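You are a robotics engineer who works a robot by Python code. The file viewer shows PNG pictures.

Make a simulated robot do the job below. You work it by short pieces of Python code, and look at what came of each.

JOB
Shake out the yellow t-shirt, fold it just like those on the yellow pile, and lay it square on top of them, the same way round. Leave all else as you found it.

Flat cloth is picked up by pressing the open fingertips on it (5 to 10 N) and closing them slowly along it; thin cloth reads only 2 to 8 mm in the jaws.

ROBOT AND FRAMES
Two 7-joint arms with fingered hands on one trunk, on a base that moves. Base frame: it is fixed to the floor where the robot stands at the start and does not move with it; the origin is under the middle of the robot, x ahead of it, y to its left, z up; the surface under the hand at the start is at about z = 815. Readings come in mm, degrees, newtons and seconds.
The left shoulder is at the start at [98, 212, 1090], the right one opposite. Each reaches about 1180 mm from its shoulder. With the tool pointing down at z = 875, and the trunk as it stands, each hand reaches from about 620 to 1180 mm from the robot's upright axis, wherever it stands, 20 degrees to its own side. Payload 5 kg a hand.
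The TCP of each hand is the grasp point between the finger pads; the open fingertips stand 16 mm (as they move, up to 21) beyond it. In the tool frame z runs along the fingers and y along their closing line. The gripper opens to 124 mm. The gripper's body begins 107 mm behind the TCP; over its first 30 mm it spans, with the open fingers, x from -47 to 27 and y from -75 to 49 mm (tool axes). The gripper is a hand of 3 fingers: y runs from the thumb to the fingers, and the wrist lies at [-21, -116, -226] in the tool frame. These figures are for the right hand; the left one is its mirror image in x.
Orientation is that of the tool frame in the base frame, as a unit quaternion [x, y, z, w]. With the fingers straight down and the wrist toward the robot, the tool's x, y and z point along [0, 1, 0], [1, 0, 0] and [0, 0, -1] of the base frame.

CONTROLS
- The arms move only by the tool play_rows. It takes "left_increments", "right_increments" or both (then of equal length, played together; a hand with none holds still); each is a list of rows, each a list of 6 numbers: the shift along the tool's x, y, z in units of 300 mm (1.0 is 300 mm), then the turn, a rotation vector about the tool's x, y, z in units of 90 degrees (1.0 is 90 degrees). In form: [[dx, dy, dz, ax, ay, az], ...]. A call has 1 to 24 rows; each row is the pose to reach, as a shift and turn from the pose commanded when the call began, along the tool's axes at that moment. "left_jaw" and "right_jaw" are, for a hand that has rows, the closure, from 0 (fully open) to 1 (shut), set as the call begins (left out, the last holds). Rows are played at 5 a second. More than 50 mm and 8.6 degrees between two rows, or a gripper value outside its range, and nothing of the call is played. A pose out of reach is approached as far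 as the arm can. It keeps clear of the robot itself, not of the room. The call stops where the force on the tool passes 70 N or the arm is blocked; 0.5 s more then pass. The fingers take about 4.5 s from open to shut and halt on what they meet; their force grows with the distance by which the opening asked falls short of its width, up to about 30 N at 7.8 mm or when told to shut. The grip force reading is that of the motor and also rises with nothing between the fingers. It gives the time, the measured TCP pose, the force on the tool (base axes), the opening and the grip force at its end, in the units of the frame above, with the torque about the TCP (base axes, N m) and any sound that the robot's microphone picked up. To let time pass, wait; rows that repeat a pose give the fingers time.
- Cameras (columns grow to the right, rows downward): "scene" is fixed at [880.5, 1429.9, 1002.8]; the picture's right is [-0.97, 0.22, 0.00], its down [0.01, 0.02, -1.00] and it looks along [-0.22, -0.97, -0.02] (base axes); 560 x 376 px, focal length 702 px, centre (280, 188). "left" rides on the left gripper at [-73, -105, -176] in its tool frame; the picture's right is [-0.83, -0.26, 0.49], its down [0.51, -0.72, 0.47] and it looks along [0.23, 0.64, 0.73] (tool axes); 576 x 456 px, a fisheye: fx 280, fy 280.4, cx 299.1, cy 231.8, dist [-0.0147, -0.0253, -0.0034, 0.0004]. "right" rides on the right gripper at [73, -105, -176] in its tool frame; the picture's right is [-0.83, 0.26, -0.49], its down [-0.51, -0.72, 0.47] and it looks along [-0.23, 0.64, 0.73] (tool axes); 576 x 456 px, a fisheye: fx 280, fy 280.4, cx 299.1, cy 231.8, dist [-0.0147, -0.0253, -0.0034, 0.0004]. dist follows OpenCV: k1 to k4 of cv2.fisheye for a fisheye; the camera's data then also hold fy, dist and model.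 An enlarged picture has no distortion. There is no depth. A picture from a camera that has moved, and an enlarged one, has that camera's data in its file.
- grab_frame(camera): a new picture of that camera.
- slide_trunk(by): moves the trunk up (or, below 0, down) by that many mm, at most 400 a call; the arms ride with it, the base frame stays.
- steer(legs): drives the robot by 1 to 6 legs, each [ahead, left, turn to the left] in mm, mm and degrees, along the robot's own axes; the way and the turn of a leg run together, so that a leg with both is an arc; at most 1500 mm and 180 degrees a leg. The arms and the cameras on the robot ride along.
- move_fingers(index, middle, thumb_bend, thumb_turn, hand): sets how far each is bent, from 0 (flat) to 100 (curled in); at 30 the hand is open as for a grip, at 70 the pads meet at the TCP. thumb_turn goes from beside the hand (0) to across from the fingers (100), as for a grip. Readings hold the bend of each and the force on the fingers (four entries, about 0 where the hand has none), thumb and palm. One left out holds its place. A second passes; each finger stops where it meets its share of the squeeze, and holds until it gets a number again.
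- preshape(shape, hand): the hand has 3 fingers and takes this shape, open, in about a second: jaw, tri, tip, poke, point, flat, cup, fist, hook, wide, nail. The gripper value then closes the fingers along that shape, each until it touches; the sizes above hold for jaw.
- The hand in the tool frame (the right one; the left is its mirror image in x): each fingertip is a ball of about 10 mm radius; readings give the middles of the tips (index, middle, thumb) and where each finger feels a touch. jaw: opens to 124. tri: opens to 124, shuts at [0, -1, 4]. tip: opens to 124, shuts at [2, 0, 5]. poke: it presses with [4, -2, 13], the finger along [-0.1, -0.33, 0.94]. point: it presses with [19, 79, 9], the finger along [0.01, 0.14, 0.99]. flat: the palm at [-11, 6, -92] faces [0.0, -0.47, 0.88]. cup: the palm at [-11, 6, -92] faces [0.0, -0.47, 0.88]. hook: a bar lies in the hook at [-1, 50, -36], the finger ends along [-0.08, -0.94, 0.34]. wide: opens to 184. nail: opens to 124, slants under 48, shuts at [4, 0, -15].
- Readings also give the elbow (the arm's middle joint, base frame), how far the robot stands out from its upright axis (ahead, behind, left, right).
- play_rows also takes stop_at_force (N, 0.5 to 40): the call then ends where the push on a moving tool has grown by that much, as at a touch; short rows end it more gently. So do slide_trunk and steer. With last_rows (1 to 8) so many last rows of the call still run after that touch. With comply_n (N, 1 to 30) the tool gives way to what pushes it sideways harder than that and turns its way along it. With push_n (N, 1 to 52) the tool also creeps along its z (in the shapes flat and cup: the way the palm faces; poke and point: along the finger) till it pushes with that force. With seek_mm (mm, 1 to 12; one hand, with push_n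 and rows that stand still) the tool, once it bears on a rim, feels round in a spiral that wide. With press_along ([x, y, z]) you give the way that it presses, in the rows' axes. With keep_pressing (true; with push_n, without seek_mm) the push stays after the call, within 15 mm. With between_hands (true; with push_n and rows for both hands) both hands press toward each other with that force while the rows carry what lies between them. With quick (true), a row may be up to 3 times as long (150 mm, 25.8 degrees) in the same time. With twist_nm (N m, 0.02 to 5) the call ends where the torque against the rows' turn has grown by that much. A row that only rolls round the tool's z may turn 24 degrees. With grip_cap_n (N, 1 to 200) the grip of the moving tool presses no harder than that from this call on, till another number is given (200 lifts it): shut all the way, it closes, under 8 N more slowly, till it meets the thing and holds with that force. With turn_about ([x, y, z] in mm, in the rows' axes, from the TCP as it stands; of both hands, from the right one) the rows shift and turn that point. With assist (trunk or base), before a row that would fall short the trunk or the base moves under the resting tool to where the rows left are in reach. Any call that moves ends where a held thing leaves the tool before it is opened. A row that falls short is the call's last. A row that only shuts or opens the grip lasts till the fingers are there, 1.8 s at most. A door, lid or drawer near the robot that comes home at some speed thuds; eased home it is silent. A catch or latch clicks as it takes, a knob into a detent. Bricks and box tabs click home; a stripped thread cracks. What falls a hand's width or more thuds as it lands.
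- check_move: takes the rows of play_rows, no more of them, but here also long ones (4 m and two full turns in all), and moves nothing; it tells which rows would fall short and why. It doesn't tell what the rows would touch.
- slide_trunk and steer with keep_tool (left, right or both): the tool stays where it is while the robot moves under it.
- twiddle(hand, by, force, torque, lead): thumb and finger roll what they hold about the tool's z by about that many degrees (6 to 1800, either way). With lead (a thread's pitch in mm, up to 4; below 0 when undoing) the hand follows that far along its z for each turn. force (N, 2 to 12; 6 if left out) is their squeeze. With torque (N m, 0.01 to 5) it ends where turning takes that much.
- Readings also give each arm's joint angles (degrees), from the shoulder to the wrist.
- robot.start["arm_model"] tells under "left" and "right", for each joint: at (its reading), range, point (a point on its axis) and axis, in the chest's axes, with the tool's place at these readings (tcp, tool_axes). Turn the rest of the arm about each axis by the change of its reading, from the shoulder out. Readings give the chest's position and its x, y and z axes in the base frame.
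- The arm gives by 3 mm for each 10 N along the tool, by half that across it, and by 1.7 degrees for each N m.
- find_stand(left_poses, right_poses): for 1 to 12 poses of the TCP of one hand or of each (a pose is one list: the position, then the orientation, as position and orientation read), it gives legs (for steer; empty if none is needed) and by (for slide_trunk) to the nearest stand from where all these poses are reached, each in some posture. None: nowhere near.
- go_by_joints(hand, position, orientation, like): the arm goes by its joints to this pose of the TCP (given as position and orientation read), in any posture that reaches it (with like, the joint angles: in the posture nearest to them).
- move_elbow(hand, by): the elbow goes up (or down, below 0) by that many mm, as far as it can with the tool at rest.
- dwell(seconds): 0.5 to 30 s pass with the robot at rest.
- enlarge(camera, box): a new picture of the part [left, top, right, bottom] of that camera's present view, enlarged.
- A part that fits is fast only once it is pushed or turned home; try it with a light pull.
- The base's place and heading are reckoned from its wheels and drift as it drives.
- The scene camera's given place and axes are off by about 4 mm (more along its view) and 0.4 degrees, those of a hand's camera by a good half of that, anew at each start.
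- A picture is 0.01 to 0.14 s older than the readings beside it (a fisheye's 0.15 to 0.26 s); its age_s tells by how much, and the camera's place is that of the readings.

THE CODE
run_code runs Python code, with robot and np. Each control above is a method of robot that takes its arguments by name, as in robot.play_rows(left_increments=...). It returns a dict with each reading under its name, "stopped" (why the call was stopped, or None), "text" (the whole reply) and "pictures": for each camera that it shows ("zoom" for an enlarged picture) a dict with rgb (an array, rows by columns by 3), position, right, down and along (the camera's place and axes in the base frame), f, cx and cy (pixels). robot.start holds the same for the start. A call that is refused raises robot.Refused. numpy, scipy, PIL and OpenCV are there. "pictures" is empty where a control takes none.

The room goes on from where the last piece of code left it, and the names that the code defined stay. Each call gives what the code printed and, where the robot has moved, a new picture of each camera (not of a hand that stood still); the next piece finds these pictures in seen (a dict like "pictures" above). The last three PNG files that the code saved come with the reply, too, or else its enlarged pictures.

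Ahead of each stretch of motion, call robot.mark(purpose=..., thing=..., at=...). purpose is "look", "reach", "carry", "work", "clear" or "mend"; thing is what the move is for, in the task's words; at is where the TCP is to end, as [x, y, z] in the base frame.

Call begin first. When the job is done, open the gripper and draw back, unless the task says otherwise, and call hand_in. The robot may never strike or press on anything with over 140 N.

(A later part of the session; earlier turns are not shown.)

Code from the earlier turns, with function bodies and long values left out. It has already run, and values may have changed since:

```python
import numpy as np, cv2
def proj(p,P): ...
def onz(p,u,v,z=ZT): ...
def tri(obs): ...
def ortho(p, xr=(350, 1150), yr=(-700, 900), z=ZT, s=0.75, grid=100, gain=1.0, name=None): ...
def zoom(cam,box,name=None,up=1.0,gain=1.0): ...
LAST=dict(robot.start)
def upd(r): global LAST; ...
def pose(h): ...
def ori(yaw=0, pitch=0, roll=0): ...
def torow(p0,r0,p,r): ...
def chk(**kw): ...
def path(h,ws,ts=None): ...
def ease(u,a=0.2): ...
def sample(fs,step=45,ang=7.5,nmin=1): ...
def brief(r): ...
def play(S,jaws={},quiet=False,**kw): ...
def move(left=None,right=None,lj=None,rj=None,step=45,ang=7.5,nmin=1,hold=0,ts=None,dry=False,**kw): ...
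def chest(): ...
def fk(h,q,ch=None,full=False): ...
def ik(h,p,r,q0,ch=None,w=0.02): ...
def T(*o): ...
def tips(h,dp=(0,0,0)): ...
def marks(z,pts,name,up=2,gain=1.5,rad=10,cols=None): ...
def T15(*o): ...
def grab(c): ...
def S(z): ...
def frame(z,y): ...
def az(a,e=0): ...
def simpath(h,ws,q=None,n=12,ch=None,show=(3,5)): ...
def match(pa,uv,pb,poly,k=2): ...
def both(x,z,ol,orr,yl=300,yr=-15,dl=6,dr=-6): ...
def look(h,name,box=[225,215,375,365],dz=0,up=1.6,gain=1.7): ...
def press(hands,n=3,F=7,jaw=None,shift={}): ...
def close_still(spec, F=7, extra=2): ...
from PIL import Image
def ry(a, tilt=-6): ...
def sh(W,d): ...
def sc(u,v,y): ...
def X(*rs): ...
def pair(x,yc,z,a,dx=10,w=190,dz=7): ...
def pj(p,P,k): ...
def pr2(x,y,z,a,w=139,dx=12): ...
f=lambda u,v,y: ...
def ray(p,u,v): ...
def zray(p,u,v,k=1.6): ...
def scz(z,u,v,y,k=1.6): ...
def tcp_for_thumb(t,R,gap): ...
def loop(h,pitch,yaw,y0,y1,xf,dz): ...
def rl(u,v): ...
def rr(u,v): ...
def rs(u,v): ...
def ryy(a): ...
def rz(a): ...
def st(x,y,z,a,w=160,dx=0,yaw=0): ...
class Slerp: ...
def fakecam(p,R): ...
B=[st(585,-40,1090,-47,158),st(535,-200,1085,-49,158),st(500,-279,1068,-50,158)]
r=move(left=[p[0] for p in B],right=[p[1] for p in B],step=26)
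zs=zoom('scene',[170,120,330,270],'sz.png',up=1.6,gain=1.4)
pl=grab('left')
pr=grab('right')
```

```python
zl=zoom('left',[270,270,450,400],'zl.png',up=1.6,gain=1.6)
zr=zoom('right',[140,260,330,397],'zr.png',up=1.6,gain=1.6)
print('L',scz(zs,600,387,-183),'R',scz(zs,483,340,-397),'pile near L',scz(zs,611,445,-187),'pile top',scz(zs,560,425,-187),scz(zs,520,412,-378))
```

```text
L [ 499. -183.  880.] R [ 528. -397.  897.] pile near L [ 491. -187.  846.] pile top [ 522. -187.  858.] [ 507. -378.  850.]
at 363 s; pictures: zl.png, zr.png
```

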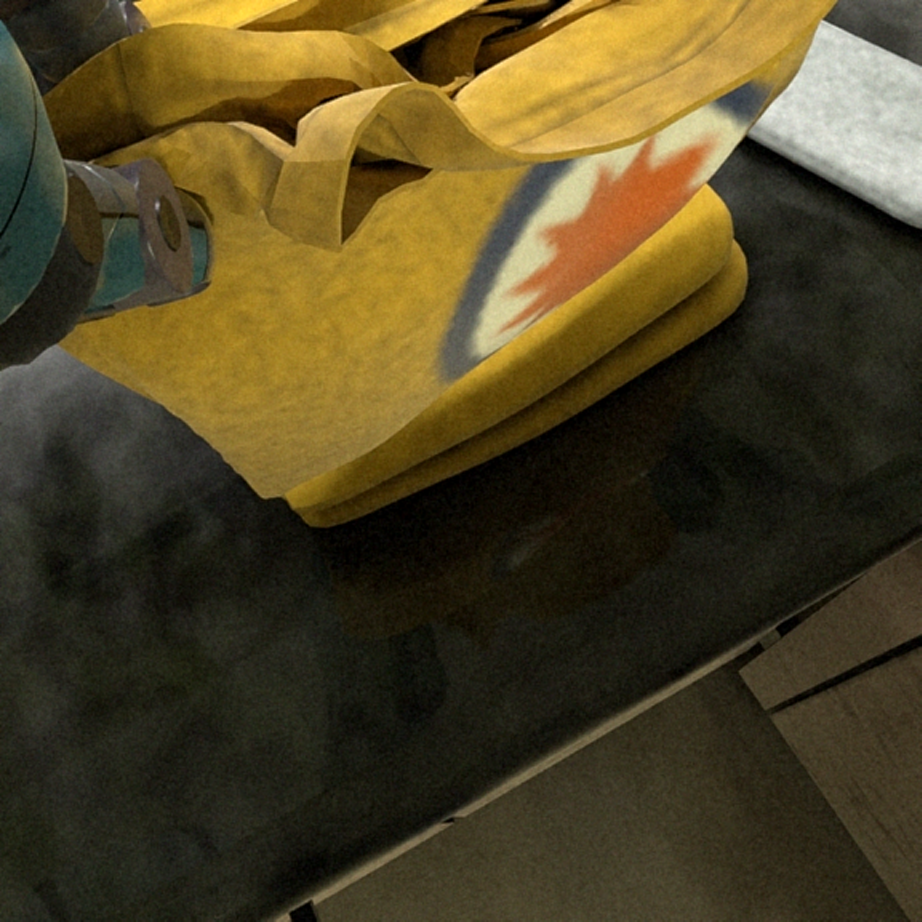

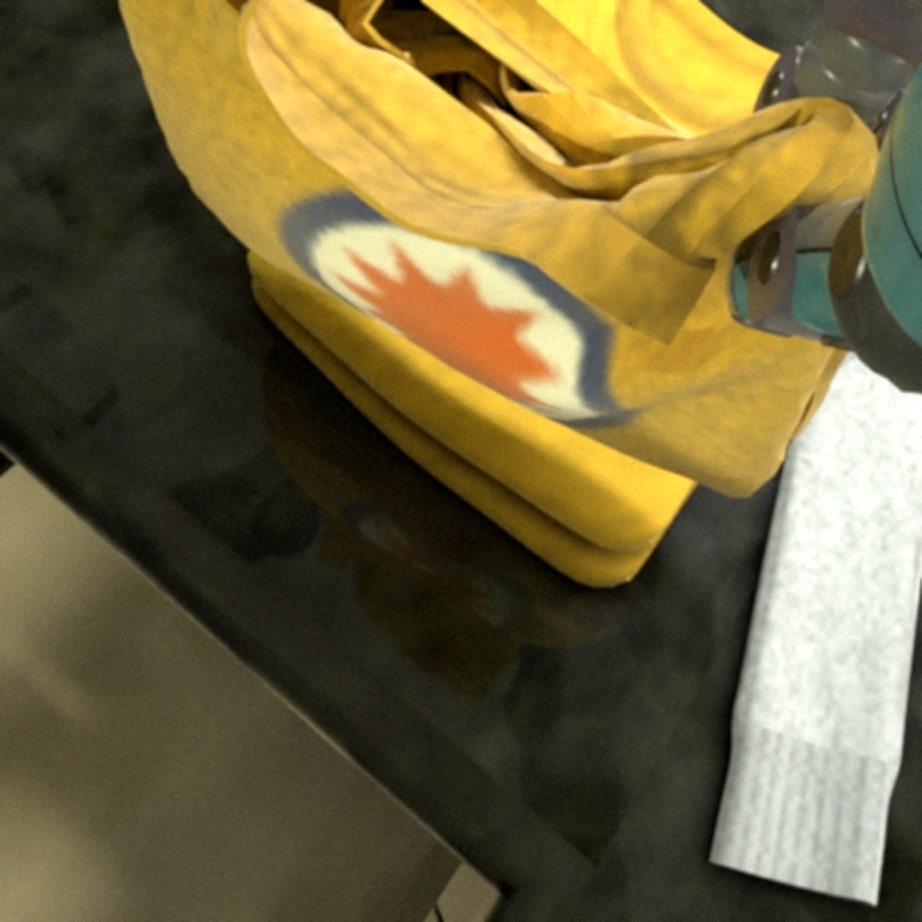

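```python
def ld(x,z,a,th,y=-280,w=157,t=6):
    u=np.array([np.sin(np.radians(th)),0,np.cos(np.radians(th))])
    L_,R_=st(x,y,z,a,w)
    return (L_[0]+t*u,L_[1]),(R_[0]-t*u,R_[1])
C=[ld(500,1050,-52,0),ld(508,1034,-55,3),ld(548,1019,-62,18),ld(598,989,-71,38),ld(632,950,-79,58)]
for i,h in enumerate(('left','right')): simpath(h,[p[i] for p in C],n=3)
robot.mark(purpose='carry',thing='yellow t-shirt, folded: onto the yellow pile',at=[656,-358,886])
r=move(left=[p[0] for p in C],right=[p[1] for p in C],step=13)
print(LAST['left_fingertips'],LAST['right_fingertips'])
zs=zoom('scene',[170,160,320,260],'sz.png',up=1.6,gain=1.4)
pl=grab('left'); pr=grab('right')
a=ortho(pl,xr=(400,800),yr=(-480,-80),z=865,s=2,grid=50,gain=1.3,name='ol.png')
b=ortho(pr,xr=(400,800),yr=(-480,-80),z=865,s=2,grid=50,gain=1.3,name='or.png')
```

```text
[ 539. -202. 1035.] [103  12 -59 107  54 -97  74] 0.0 [[419, 283, 1046], [475, -101, 1259]]
   [ 595. -202. 1005.] [102  10 -58  93  60 -95  66] 0.0 [[420, 267, 1040], [569, -101, 1237]]
   [ 637. -202.  959.] [101   7 -57  79  65 -93  59] 0.0 [[419, 242, 1031], [649, -101, 1192]]
   [ 525. -358. 1020.] [113  80 -72 115  94 -66  28] 0.0 [[74, -675, 1171], [455, -459, 1243]]
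   [ 583. -358.  992.] [112  70 -73 100  96 -74  25] 0.0 [[158, -646, 1156], [554, -459, 1224]]
   [ 627. -358.  947.] [111  60 -75  86  99 -81  22] 0.0 [[224, -608, 1140], [639, -459, 1180]]
t 368.7 stopped None
 left p[636.7, -201.1, 959.4] F[0.5, -0.9, 0.3] gap 0.0 grip 29.8 ff[0.0, 0.0, 0.1, 0.0, 0.0, 0.0] j[104, 8, -61, 79, 68, -91, 60] el[424, 253, 1050]
 right p[625.5, -360.2, 945.9] F[-0.2, 1.6, -0.2] gap 0.0 grip 30.0 ff[0.0, 0.0, 0.1, 0.0, 0.1, 0.0] j[113, 61, -78, 86, 100, -80, 22] el[222, -610, 1147] 
 [-122.1, 3.8, -0.2] [-55.1, 3.1, 1188.6] ["left joints allow a turn about the tool's z of: [120.0, -90.0]", "right joints allow a turn about the tool's z of: [130.0, -90.0]", 'stops so far: 1']
[[-6.7, 7.3, 4.3], [13.2, 5.0, 6.0], [-0.6, -13.6, 5.3]] [[7.8, 6.1, 6.0], [-15.4, 3.0, 3.8], [-1.4, -14.5, 3.8]]
at 369 s; pictures: scene, right, left, sz.png, ol.png, or.png
```

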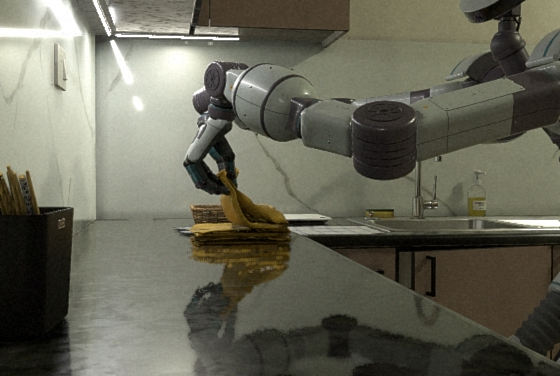

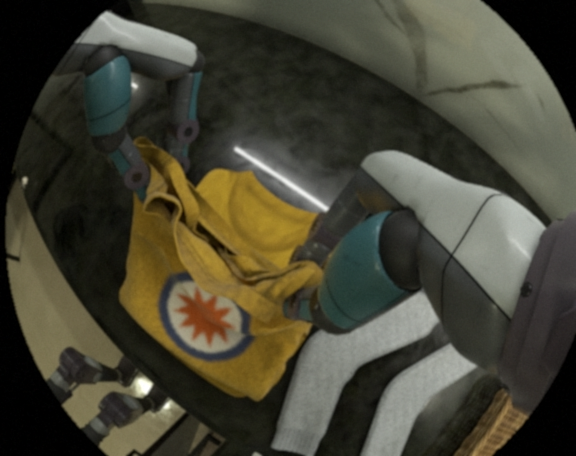

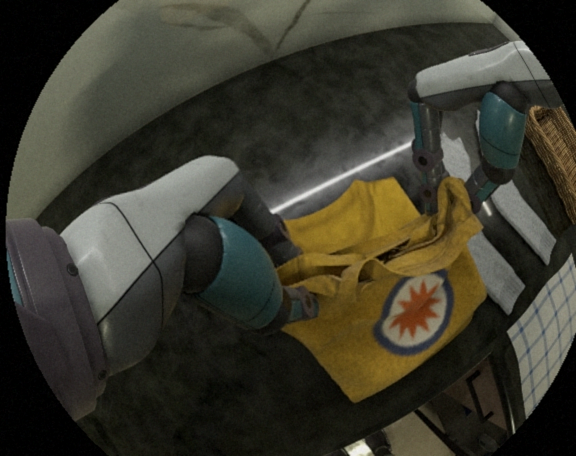

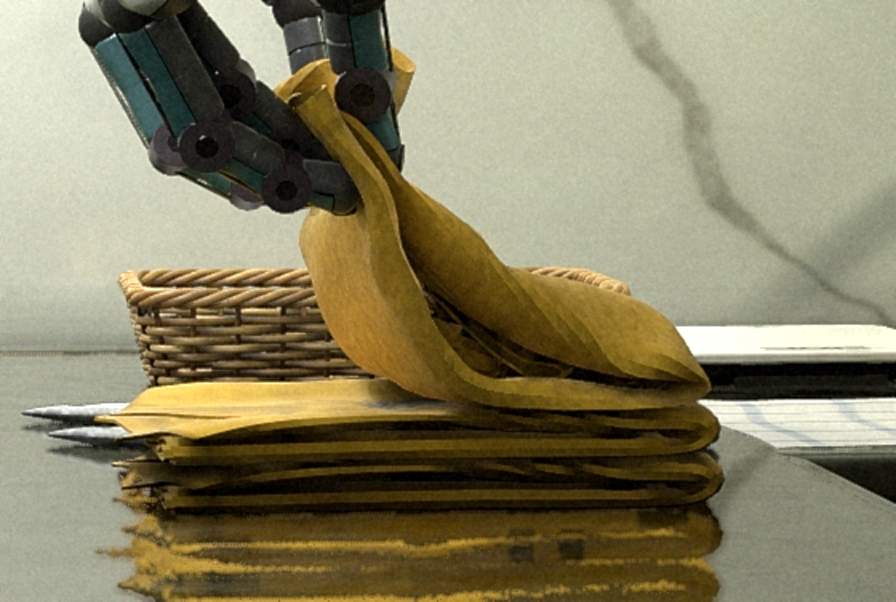

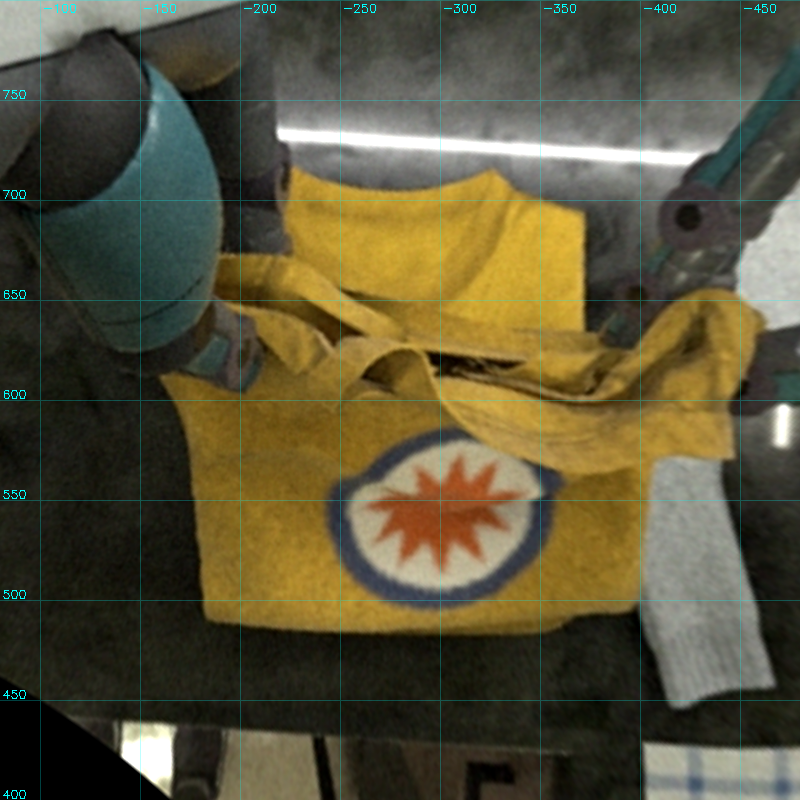

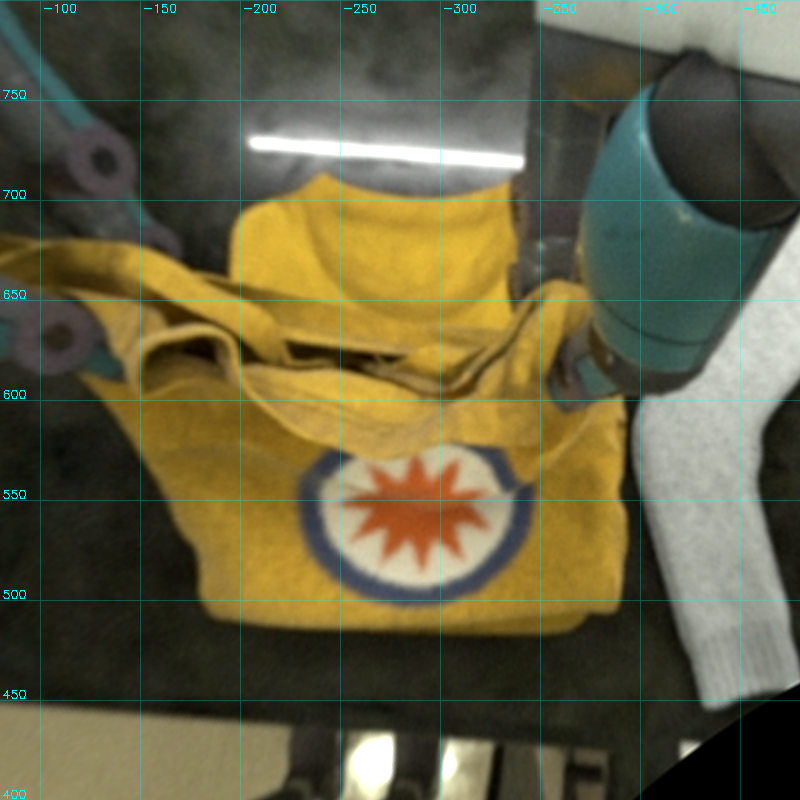

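```python
C=[ld(652,918,-87,72,y=-279),ld(667,888,-96,86,y=-278)]
for i,h in enumerate(('left','right')): simpath(h,[p[i] for p in C],n=2)
r=move(left=[p[0] for p in C],right=[p[1] for p in C],step=12)
print(tips('left').round(0),tips('right').round(0))
zs=zoom('scene',[155,170,305,270],'sz.png',up=1.6,gain=1.4)
pl=grab('left'); pr=grab('right')
Image.fromarray(pl['rgb']).resize((1152,912)).point(lambda v:min(255,v*1.4)).save('l.png')
Image.fromarray(pr['rgb']).resize((1152,912)).point(lambda v:min(255,v*1.3)).save('r.png')
```

```text
[ 659. -200.  924.] [103   5 -61  67  73 -91  54] 0.0 [[423, 225, 1044], [704, -100, 1153]]
   [ 673. -200.  894.] [103   1 -60  54  77 -94  48] 0.0 [[423, 190, 1046], [753, -99, 1114]]
   [ 647. -357.  915.] [113  54 -80  75 102 -85  19] 0.0 [[266, -577, 1137], [693, -458, 1144]]
   [ 661. -357.  888.] [112  47 -82  63 105 -92  16] 0.0 [[306, -539, 1126], [741, -457, 1107]]
t 371.6 stopped None
 left p[673.2, -199.8, 894.2] F[0.5, -0.4, 1.0] gap 0.0 grip 30.2 ff[0.0, 0.0, 0.0, 0.1, 0.1, 0.1] j[103, 1, -60, 54, 77, -93, 48] el[424, 189, 1047]
 right p[662.1, -356.4, 888.5] F[-0.3, 1.4, -0.1] gap 0.0 grip 29.4 ff[0.0, 0.1, 0.0, 0.1, 0.1, 0.0] j[111, 47, -80, 63, 104, -92, 16] el[306, -537, 1121] 
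 [-122.1, 3.8, -0.2] [-55.1, 3.2, 1188.6] ["left joints allow a turn about the tool's z of: [80.0, -50.0]", "right joints allow a turn about the tool's z of: [100.0, -60.0]", 'stops so far: 1']
[[ 675. -209.  889.]
 [ 672. -190.  883.]
 [ 660. -199.  900.]] [[ 662. -346.  883.]
 [ 661. -369.  879.]
 [ 649. -360.  895.]]
at 372 s; pictures: scene, right, left, sz.png, l.png, r.png
```

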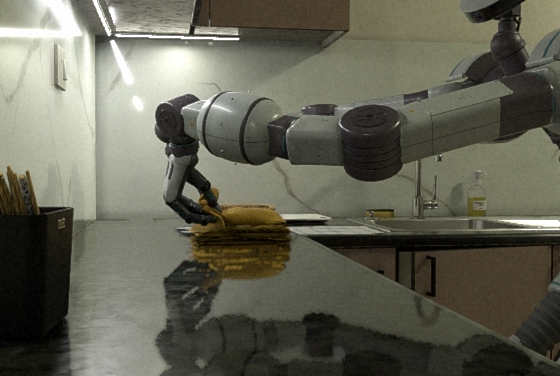

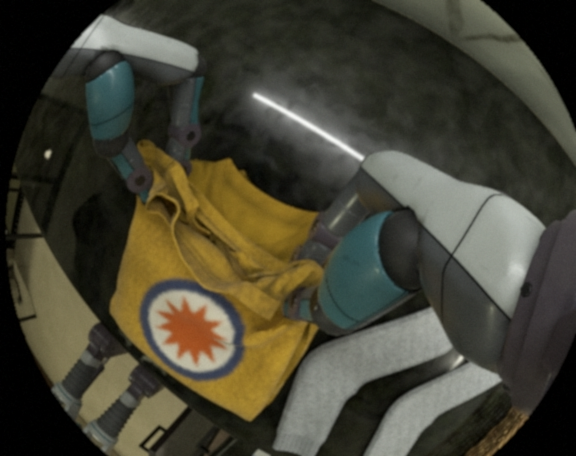

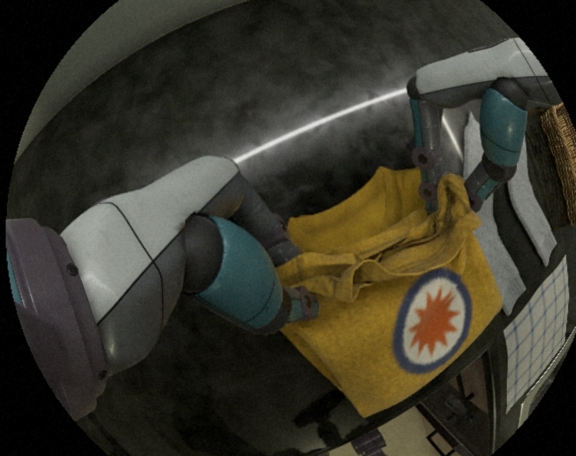

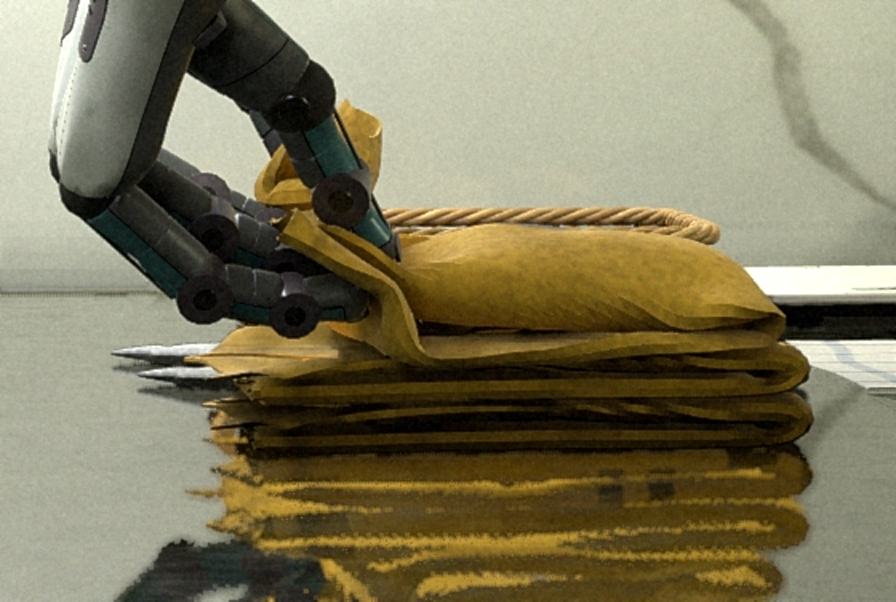

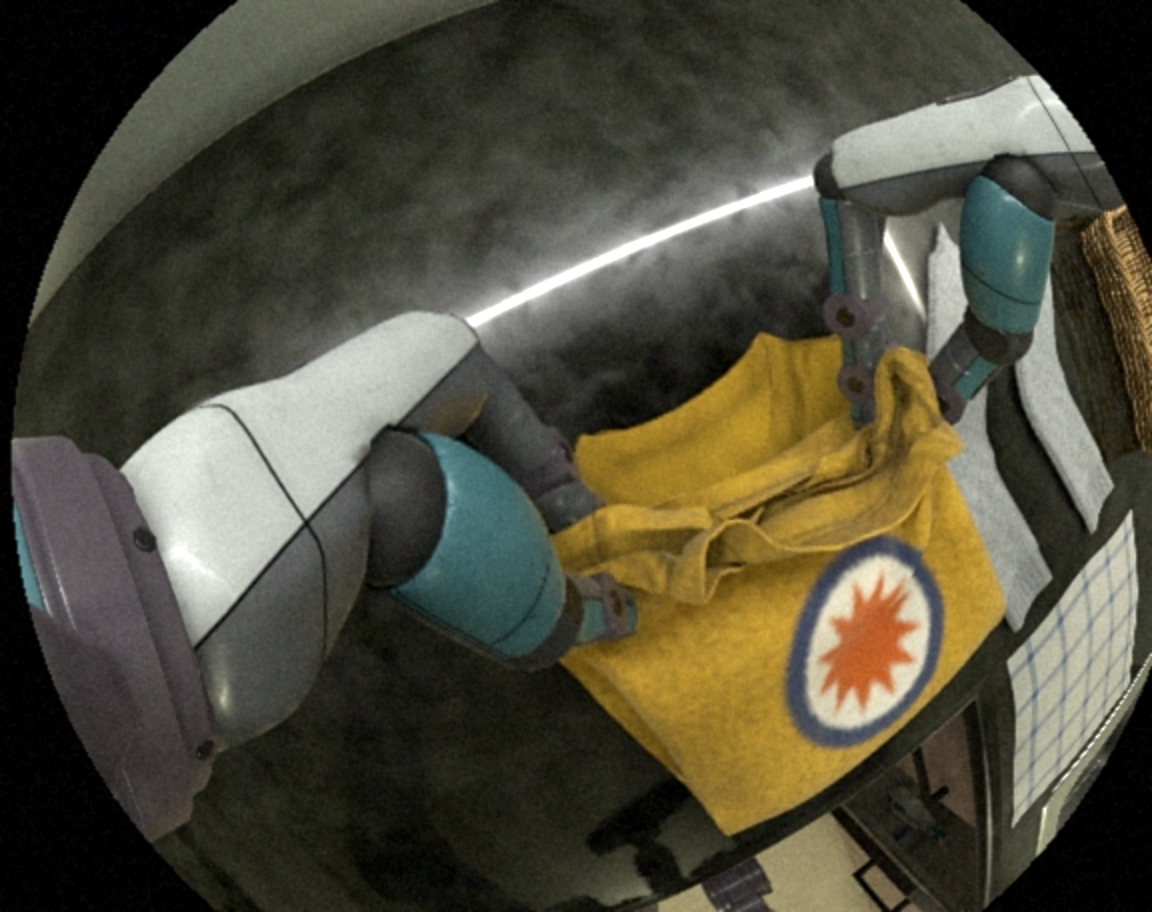

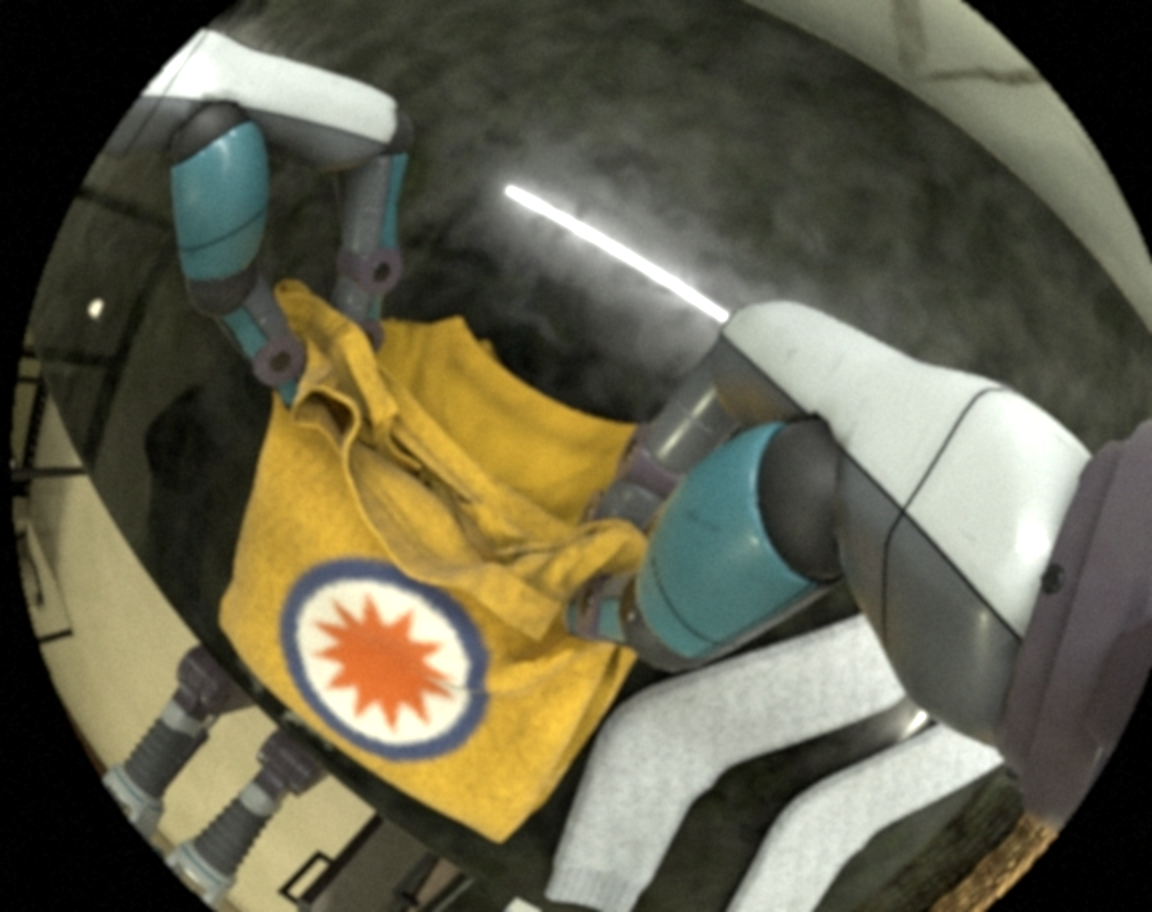

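```python
robot.mark(purpose='clear',thing='yellow t-shirt',at=[765,-358,935])
C0=[ld(665,889,-95,86,y=-278)]
r=move(left=[p[0] for p in C0],right=[p[1] for p in C0],lj=0.80,rj=0.80,nmin=2,hold=3,quiet=True)
C=[ld(690,889,-86,90,y=-279,t=5),ld(722,884,-68,90,y=-279,t=3),ld(752,886,-58,90,y=-279,t=1),ld(768,935,-66,90,y=-279,t=0,w=175)]
for i,h in enumerate(('left','right')): simpath(h,[p[i] for p in C],n=3)
r=move(left=[p[0] for p in C],right=[p[1] for p in C],step=11)
zs=zoom('scene',[155,170,305,270],'sz.png',up=1.6,gain=1.4)
pl=grab('left'); pr=grab('right')
a=ortho(pl,xr=(400,800),yr=(-480,-80),z=875,s=2,grid=50,gain=1.3,name='ol.png')
b=ortho(pr,xr=(400,800),yr=(-480,-80),z=875,s=2,grid=50,gain=1.3,name='or.png')
```

```text
[ 705. -200.  893.] [103   4 -63  63  69 -84  49] 0.0 [[424, 218, 1045], [721, -100, 1126]]
   [ 734. -200.  890.] [103   8 -68  71  59 -74  52] 0.0 [[422, 247, 1044], [688, -100, 1119]]
   [ 768. -192.  941.] [107   5 -63  63  61 -77  46] 0.0 [[431, 224, 1073], [727, -91, 1171]]
   [ 697. -358.  888.] [110  51 -79  70  99 -78  14] 0.0 [[282, -561, 1123], [712, -458, 1121]]
   [ 730. -358.  884.] [108  55 -77  77  94 -63  13] 0.0 [[257, -581, 1116], [683, -458, 1113]]
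   [ 768. -366.  935.] [113  50 -76  67  96 -70   9] 0.0 [[293, -552, 1135], [727, -467, 1165]]
t 381.3 stopped None
 left p[769.0, -191.0, 940.4] F[0.5, 0.0, 0.7] gap 25.5 grip 0.0 ff[0.0, 0.1, 0.0, 0.1, 0.0, 0.0] j[107, 5, -64, 63, 61, -77, 47] el[431, 225, 1074]
 right p[768.7, -367.0, 934.9] F[-0.3, 0.2, 0.1] gap 23.5 grip 0.1 ff[0.0, 0.0, 0.1, 0.1, 0.1, 0.0] j[113, 50, -76, 67, 96, -70, 9] el[292, -553, 1137] 
 [-122.0, 3.8, -0.2] [-54.9, 3.1, 1188.2] ["left joints allow a turn about the tool's z of: [80.0, -70.0]", "right joints allow a turn about the tool's z of: [120.0, -60.0]", 'stops so far: 1']
at 381 s; pictures: scene, right, left, sz.png, ol.png, or.png
```

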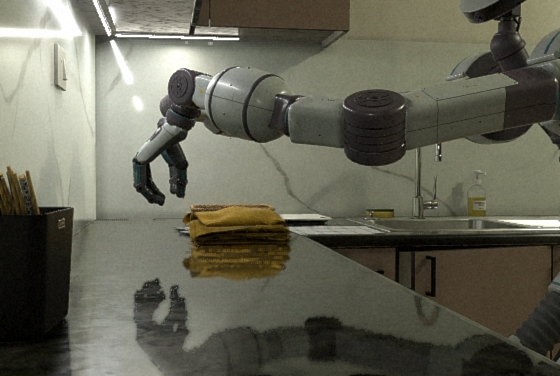

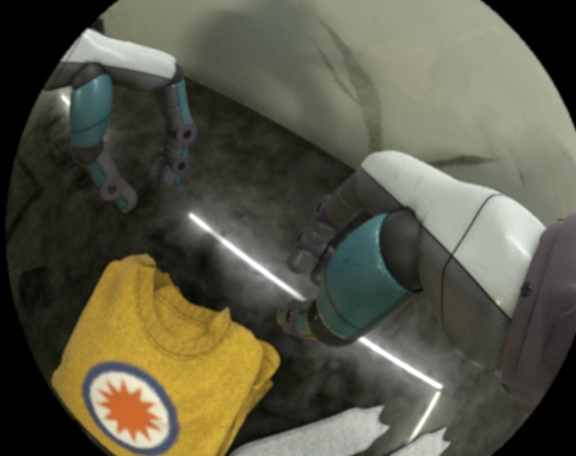

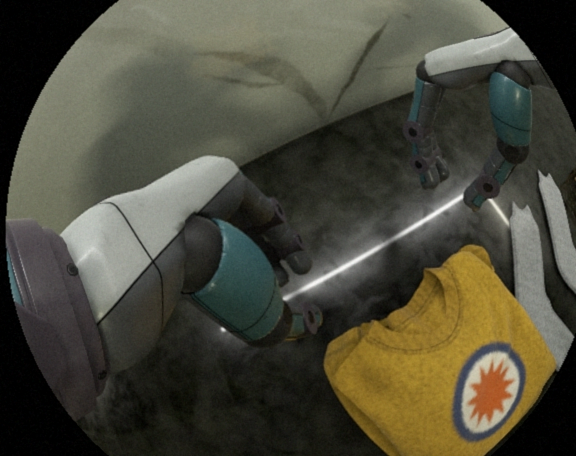

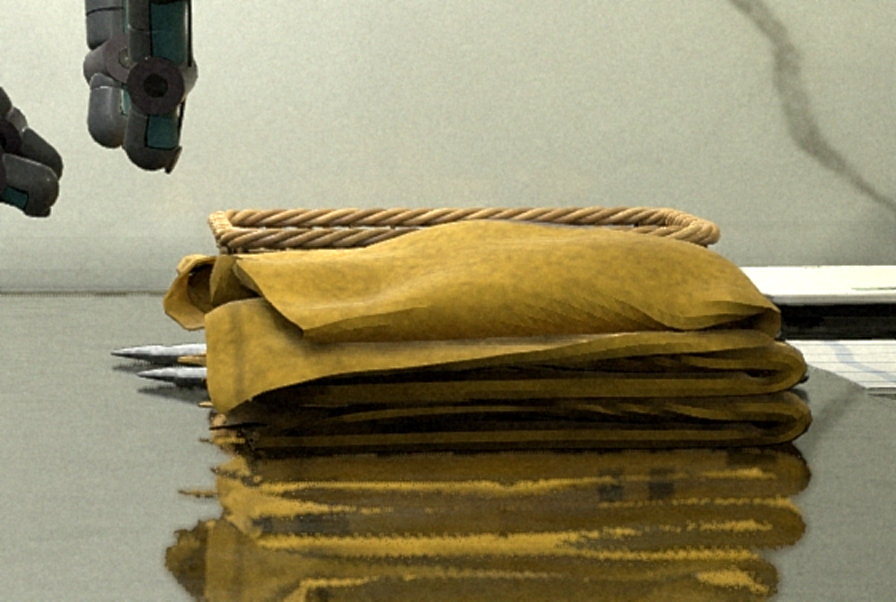

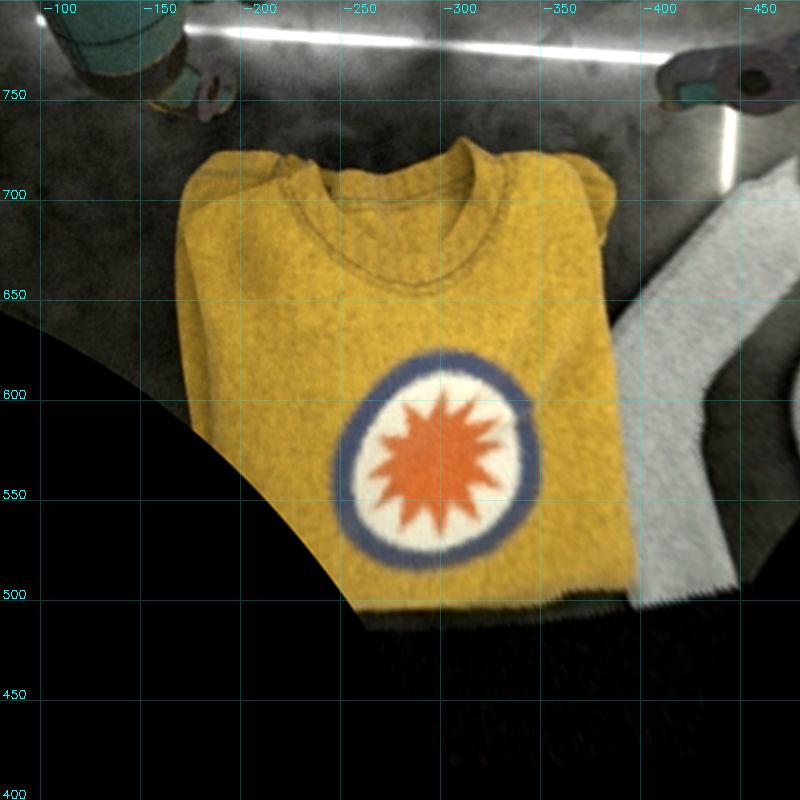

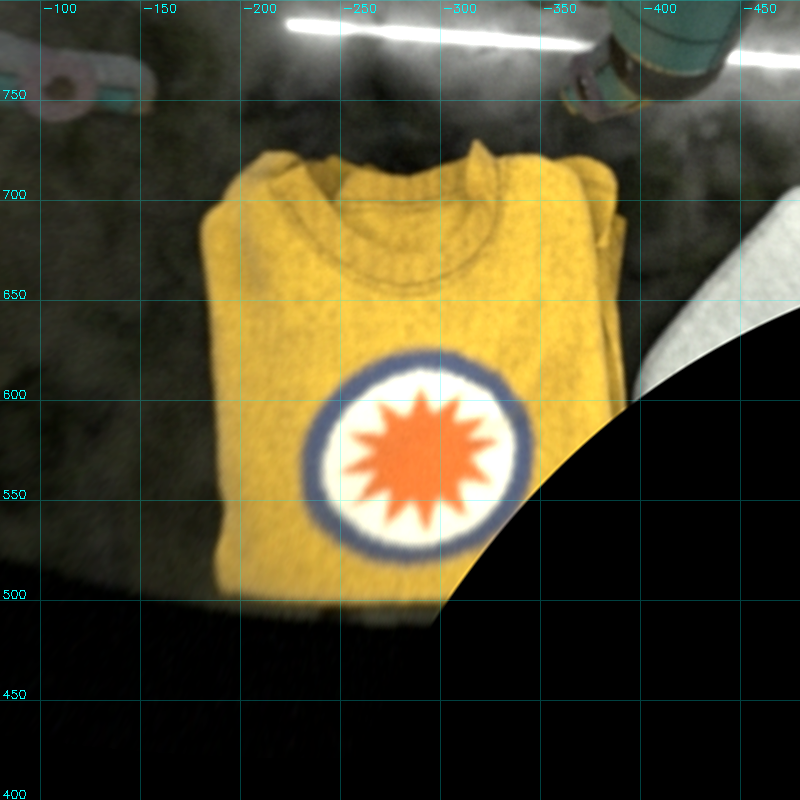

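```python
Rp=ori(-90,28)
def palm(x,y,z,R=Rp): return (np.array([x,y,z],float)-R.apply([11,6,-92]),R)
WL=[(np.array([730,-185,975.]),ori(-40,0)),palm(620,-200,1040)]
WR=[(np.array([740,-400,990.]),ori(28,-12)),(np.array([660,-470,1050.]),ori(40,-12))]
simpath('left',WL+[palm(620,-212,880)],n=7); simpath('right',WR,n=3)
move(left=WL,right=WR,dry=True,step=30)
```

```text
[ 754. -186.  963.] [107   7 -64  70  59 -76  35] 0.0 [[431, 243, 1077], [697, -92, 1192]]
   [ 734. -185.  975.] [108  10 -66  77  58 -74  24] 0.0 [[430, 263, 1078], [661, -94, 1201]]
   [ 699. -192.  974.] [103  14 -63  85  63 -66  12] 0.0 [[417, 299, 1046], [637, -60, 1182]]
   [ 650. -212.  969.] [ 95  15 -56  90  70 -62  -5] 0.0 [[394, 307, 989], [615, -40, 1154]]
   [ 614. -232.  961.] [ 90  14 -52  90  82 -59 -26] 0.0 [[376, 300, 949], [616, -32, 1118]]
   [ 609. -243.  924.] [ 87  13 -53  86  90 -57 -39] 0.0 [[366, 293, 930], [630, -35, 1069]]
   [ 609. -250.  796.] [ 79  11 -53  80  89 -54 -51] 0.0 [[328, 275, 872], [630, -42, 941]]
   [ 757. -381.  965.] [116  51 -78  71  92 -72   0] 0.0 [[287, -561, 1156], [713, -452, 1205]]
   [ 728. -411. 1003.] [119  55 -77  76  90 -76 -11] 0.0 [[262, -582, 1171], [682, -464, 1247]]
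   [ 660. -470. 1050.] [121  64 -75  81  97 -81 -22] 0.0 [[204, -623, 1186], [623, -529, 1295]]
16 rows: every row is in reach
left fingertips at the last pose, as now bent (base frame): [[599.0, -259.0, 964.0], [624.0, -259.0, 963.0], [608.0, -219.0, 943.0]]
right fingertips at the last pose, as now bent (base frame): [[670.0, -450.0, 1041.0], [685.0, -468.0, 1041.0], [642.0, -485.0, 1051.0]]
at 381 s; pictures: scene
```

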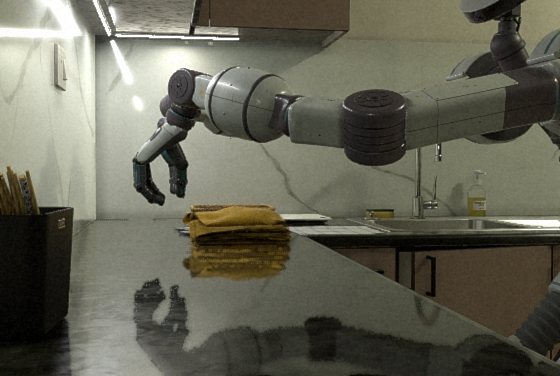

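```python
robot.mark(purpose='reach',thing='yellow t-shirt: pat it flat',at=[609,-238,956])
r=move(left=WL,right=WR,rj=0.5,step=30)
e=LAST['left_elbow'][2]
if e<1090:
    r=robot.move_elbow(hand='left',by=float(1100-e)); upd(r)
r=robot.preshape(shape='flat',hand='left'); upd(r); brief(r)
print(LAST['left_fingertips'],tips('left').round(0))
zs=zoom('scene',[130,120,330,260],'sz.png',up=1.6,gain=1.4)
```

```text
t 385.2 stopped None
 left p[607.8, -237.9, 957.4] F[0.4, 0.2, 0.6] gap 25.5 grip 0.0 ff[0.0, 0.0, 0.0, 0.0, 0.0, 0.1] j[92, 15, -56, 88, 94, -56, -37] el[381, 309, 961]
 right p[659.8, -469.8, 1050.3] F[-0.2, 0.4, -0.1] gap 58.0 grip 0.0 ff[0.1, 0.0, 0.1, 0.0, 0.0, 0.0] j[120, 63, -74, 81, 97, -82, -22] el[205, -622, 1183] 
 [-122.1, 3.8, -0.2] [-55.0, 3.4, 1187.9] ["left joints allow a turn about the tool's z of: [140.0, -190.0]", "right joints allow a turn about the tool's z of: [180.0, -70.0]", 'stops so far: 1']
t 387.5 stopped None
 left p[608.0, -237.7, 957.7] F[0.2, 0.0, 0.8] gap 119.0 grip 0.1 ff[0.0, 0.0, 0.0, 0.0, 0.1, 0.0] j[111, 22, -85, 88, 122, -35, -46] el[414, 358, 1102]
 right p[659.8, -469.7, 1050.2] F[-0.2, 0.6, 0.3] gap 58.0 grip 0.0 ff[0.1, 0.0, 0.0, 0.1, 0.0, 0.0] j[120, 63, -74, 81, 97, -82, -22] el[205, -622, 1183] 
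 [-122.1, 3.8, -0.2] [-55.1, 3.3, 1188.9] ['stops so far: 1']
[[-16.0, 115.6, -26.8], [15.1, 125.5, -16.8], [-57.1, 65.8, -56.5]] [[ 592. -327. 1036.]
 [ 623. -340. 1032.]
 [ 551. -269. 1039.]]
at 388 s; pictures: scene, right, left, sz.png
```

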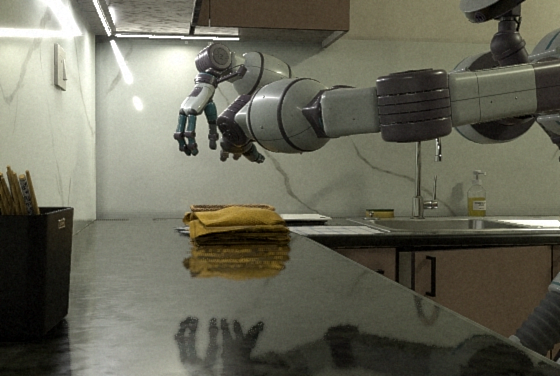

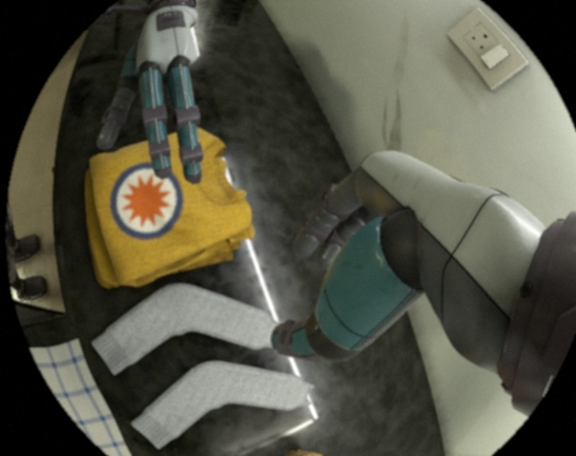

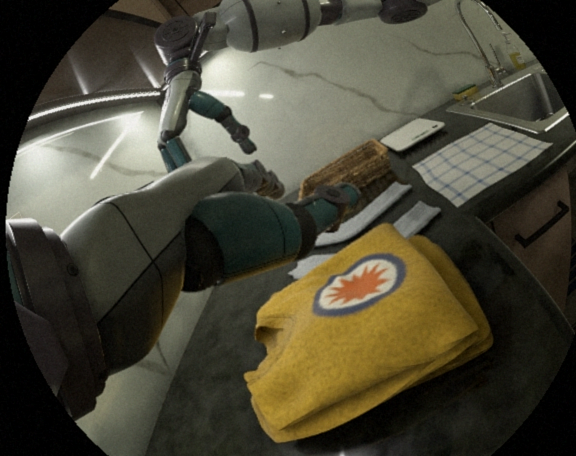

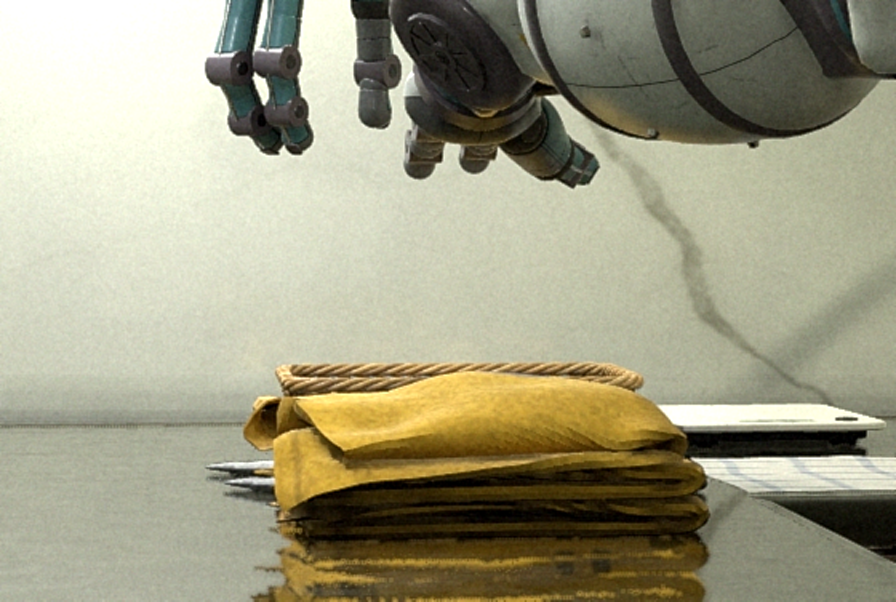

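```python
pL,RL=pose('left')
robot.mark(purpose='work',thing='yellow t-shirt: pat it flat',at=list((pL+[0,-18,-158]).round()))
r=move(left=[(pL+np.array([0,-18,-108]),RL)],step=30,quiet=True)
print(LAST['left_elbow'])
r=move(left=[(pL+np.array([0,-18,-160]),RL)],nmin=5,stop_at_force=6)
print(tips('left').round(0))
zs=zoom('scene',[150,170,320,270],'sz0.png',up=1.6,gain=1.4)
zr=zoom('right',[60,100,290,330],'zr.png',up=1.6,gain=1.2)
```

```text
[405.9, 332.0, 1037.0]
t 392.1 stopped stopped in row 5 (left hand): the force on the tool changed by as much as was asked; the commanded pose now lies on the row's line, as far along as the tool got
 left p[607.8, -255.6, 802.1] F[-0.4, 0.4, 3.6] gap 119.0 grip 0.1 ff[0.1, 0.1, 0.1, 0.0, 0.1, 0.1] j[99, 18, -85, 80, 122, -33, -59] el[397, 325, 1004]
 right p[659.5, -469.5, 1050.4] F[0.1, 0.4, 0.0] gap 58.0 grip 0.0 ff[0.0, 0.1, 0.0, 0.0, 0.0, 0.0] j[120, 63, -74, 81, 97, -82, -22] el[205, -622, 1183] 
 [-122.1, 3.8, -0.2] [-55.4, 3.6, 1188.3] ["left joints allow a turn about the tool's z of: [130.0, -20.0]", 'stops so far: 1', "stopped in row 5 (left hand): the force on the tool changed by as much as was asked; the commanded pose now lies on the row's line, as far along as the tool got"]
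[[ 592. -346.  886.]
 [ 623. -360.  885.]
 [ 556. -289.  888.]]
at 392 s; pictures: scene, left, sz0.png, zr.png
```

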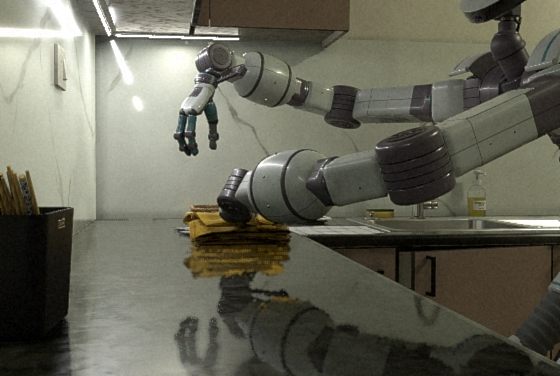

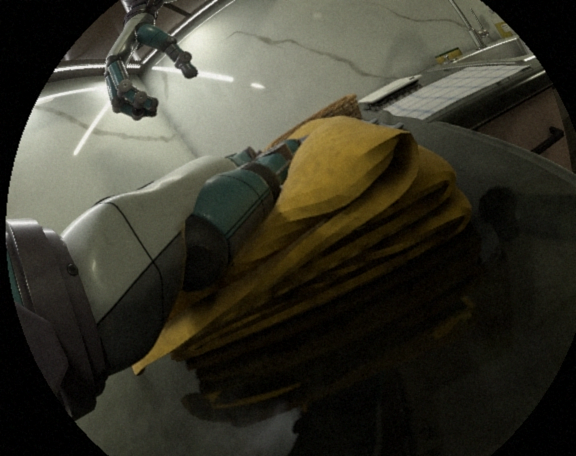

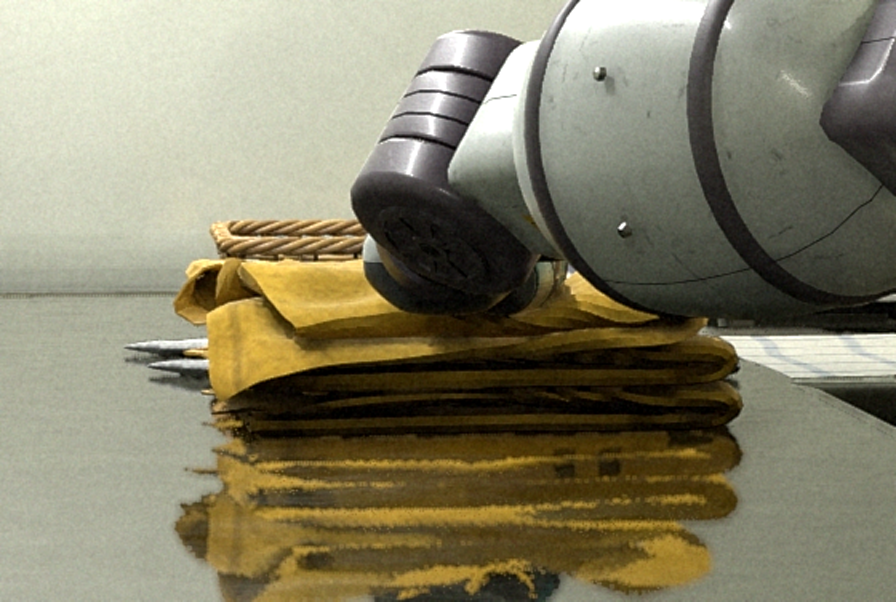

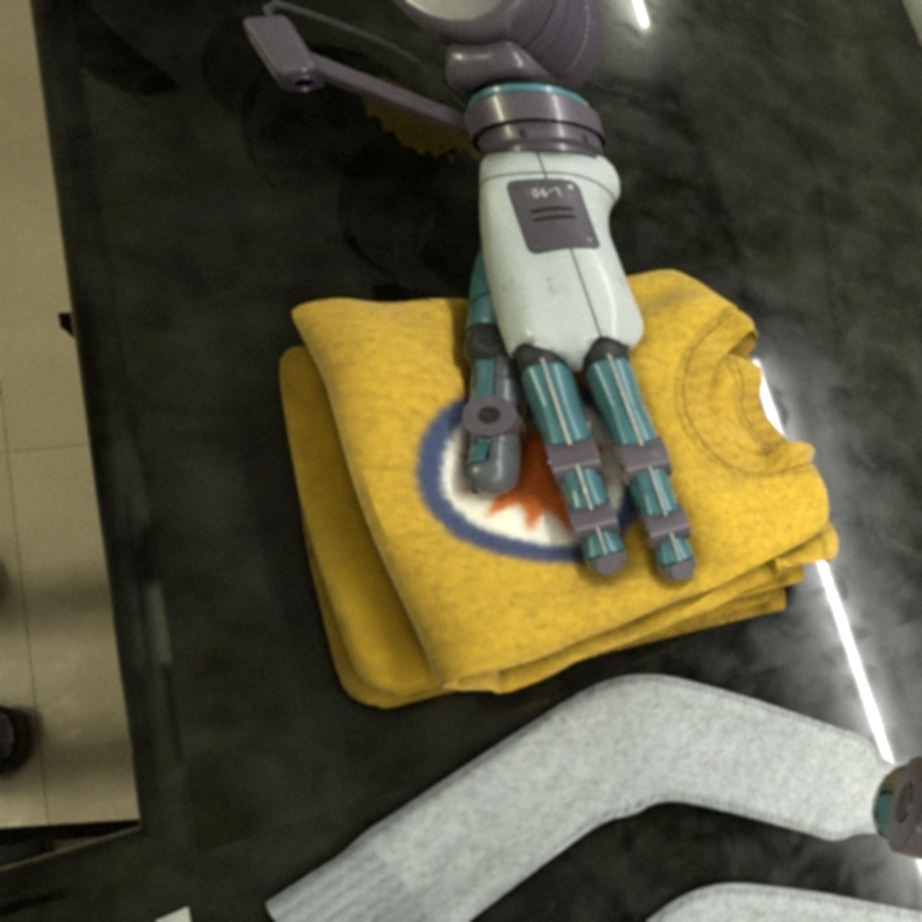

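```python
robot.mark(purpose='clear',thing='yellow t-shirt',at=list((pL+[0,40,-50]).round()))
r=move(left=[(pL+np.array([0,-14,-120]),RL),(pL+np.array([0,40,-50]),RL)],step=25)
zs=zoom('scene',[155,170,305,270],'sz.png',up=1.6,gain=1.4)
pl=grab('left'); pr=grab('right')
zr=zoom('right',[60,100,290,330],'zr.png',up=1.6,gain=1.2)
b=ortho(pr,xr=(400,800),yr=(-480,-80),z=862,s=2,grid=50,gain=1.2,name='or.png')
print(pr['position'],pl['position'])
```

```text
t 394.0 stopped None
 left p[607.8, -197.7, 906.1] F[0.2, 0.3, 0.7] gap 119.0 grip 0.1 ff[0.1, 0.1, 0.1, 0.0, 0.0, 0.0] j[106, 26, -84, 89, 122, -35, -52] el[396, 388, 1067]
 right p[659.9, -469.8, 1050.0] F[-0.2, 0.4, -0.1] gap 58.0 grip 0.2 ff[0.0, 0.0, 0.1, 0.1, 0.0, 0.0] j[120, 63, -74, 81, 97, -82, -22] el[205, -622, 1183] 
 [-122.0, 3.8, -0.2] [-54.9, 3.4, 1188.7] ["left joints allow a turn about the tool's z of: [140.0, -20.0]", 'stops so far: 1']
[ 562.1 -457.  1244. ] [ 534.8  -21.6 1011.2]
at 394 s; pictures: scene, left, sz.png, zr.png, or.png
```

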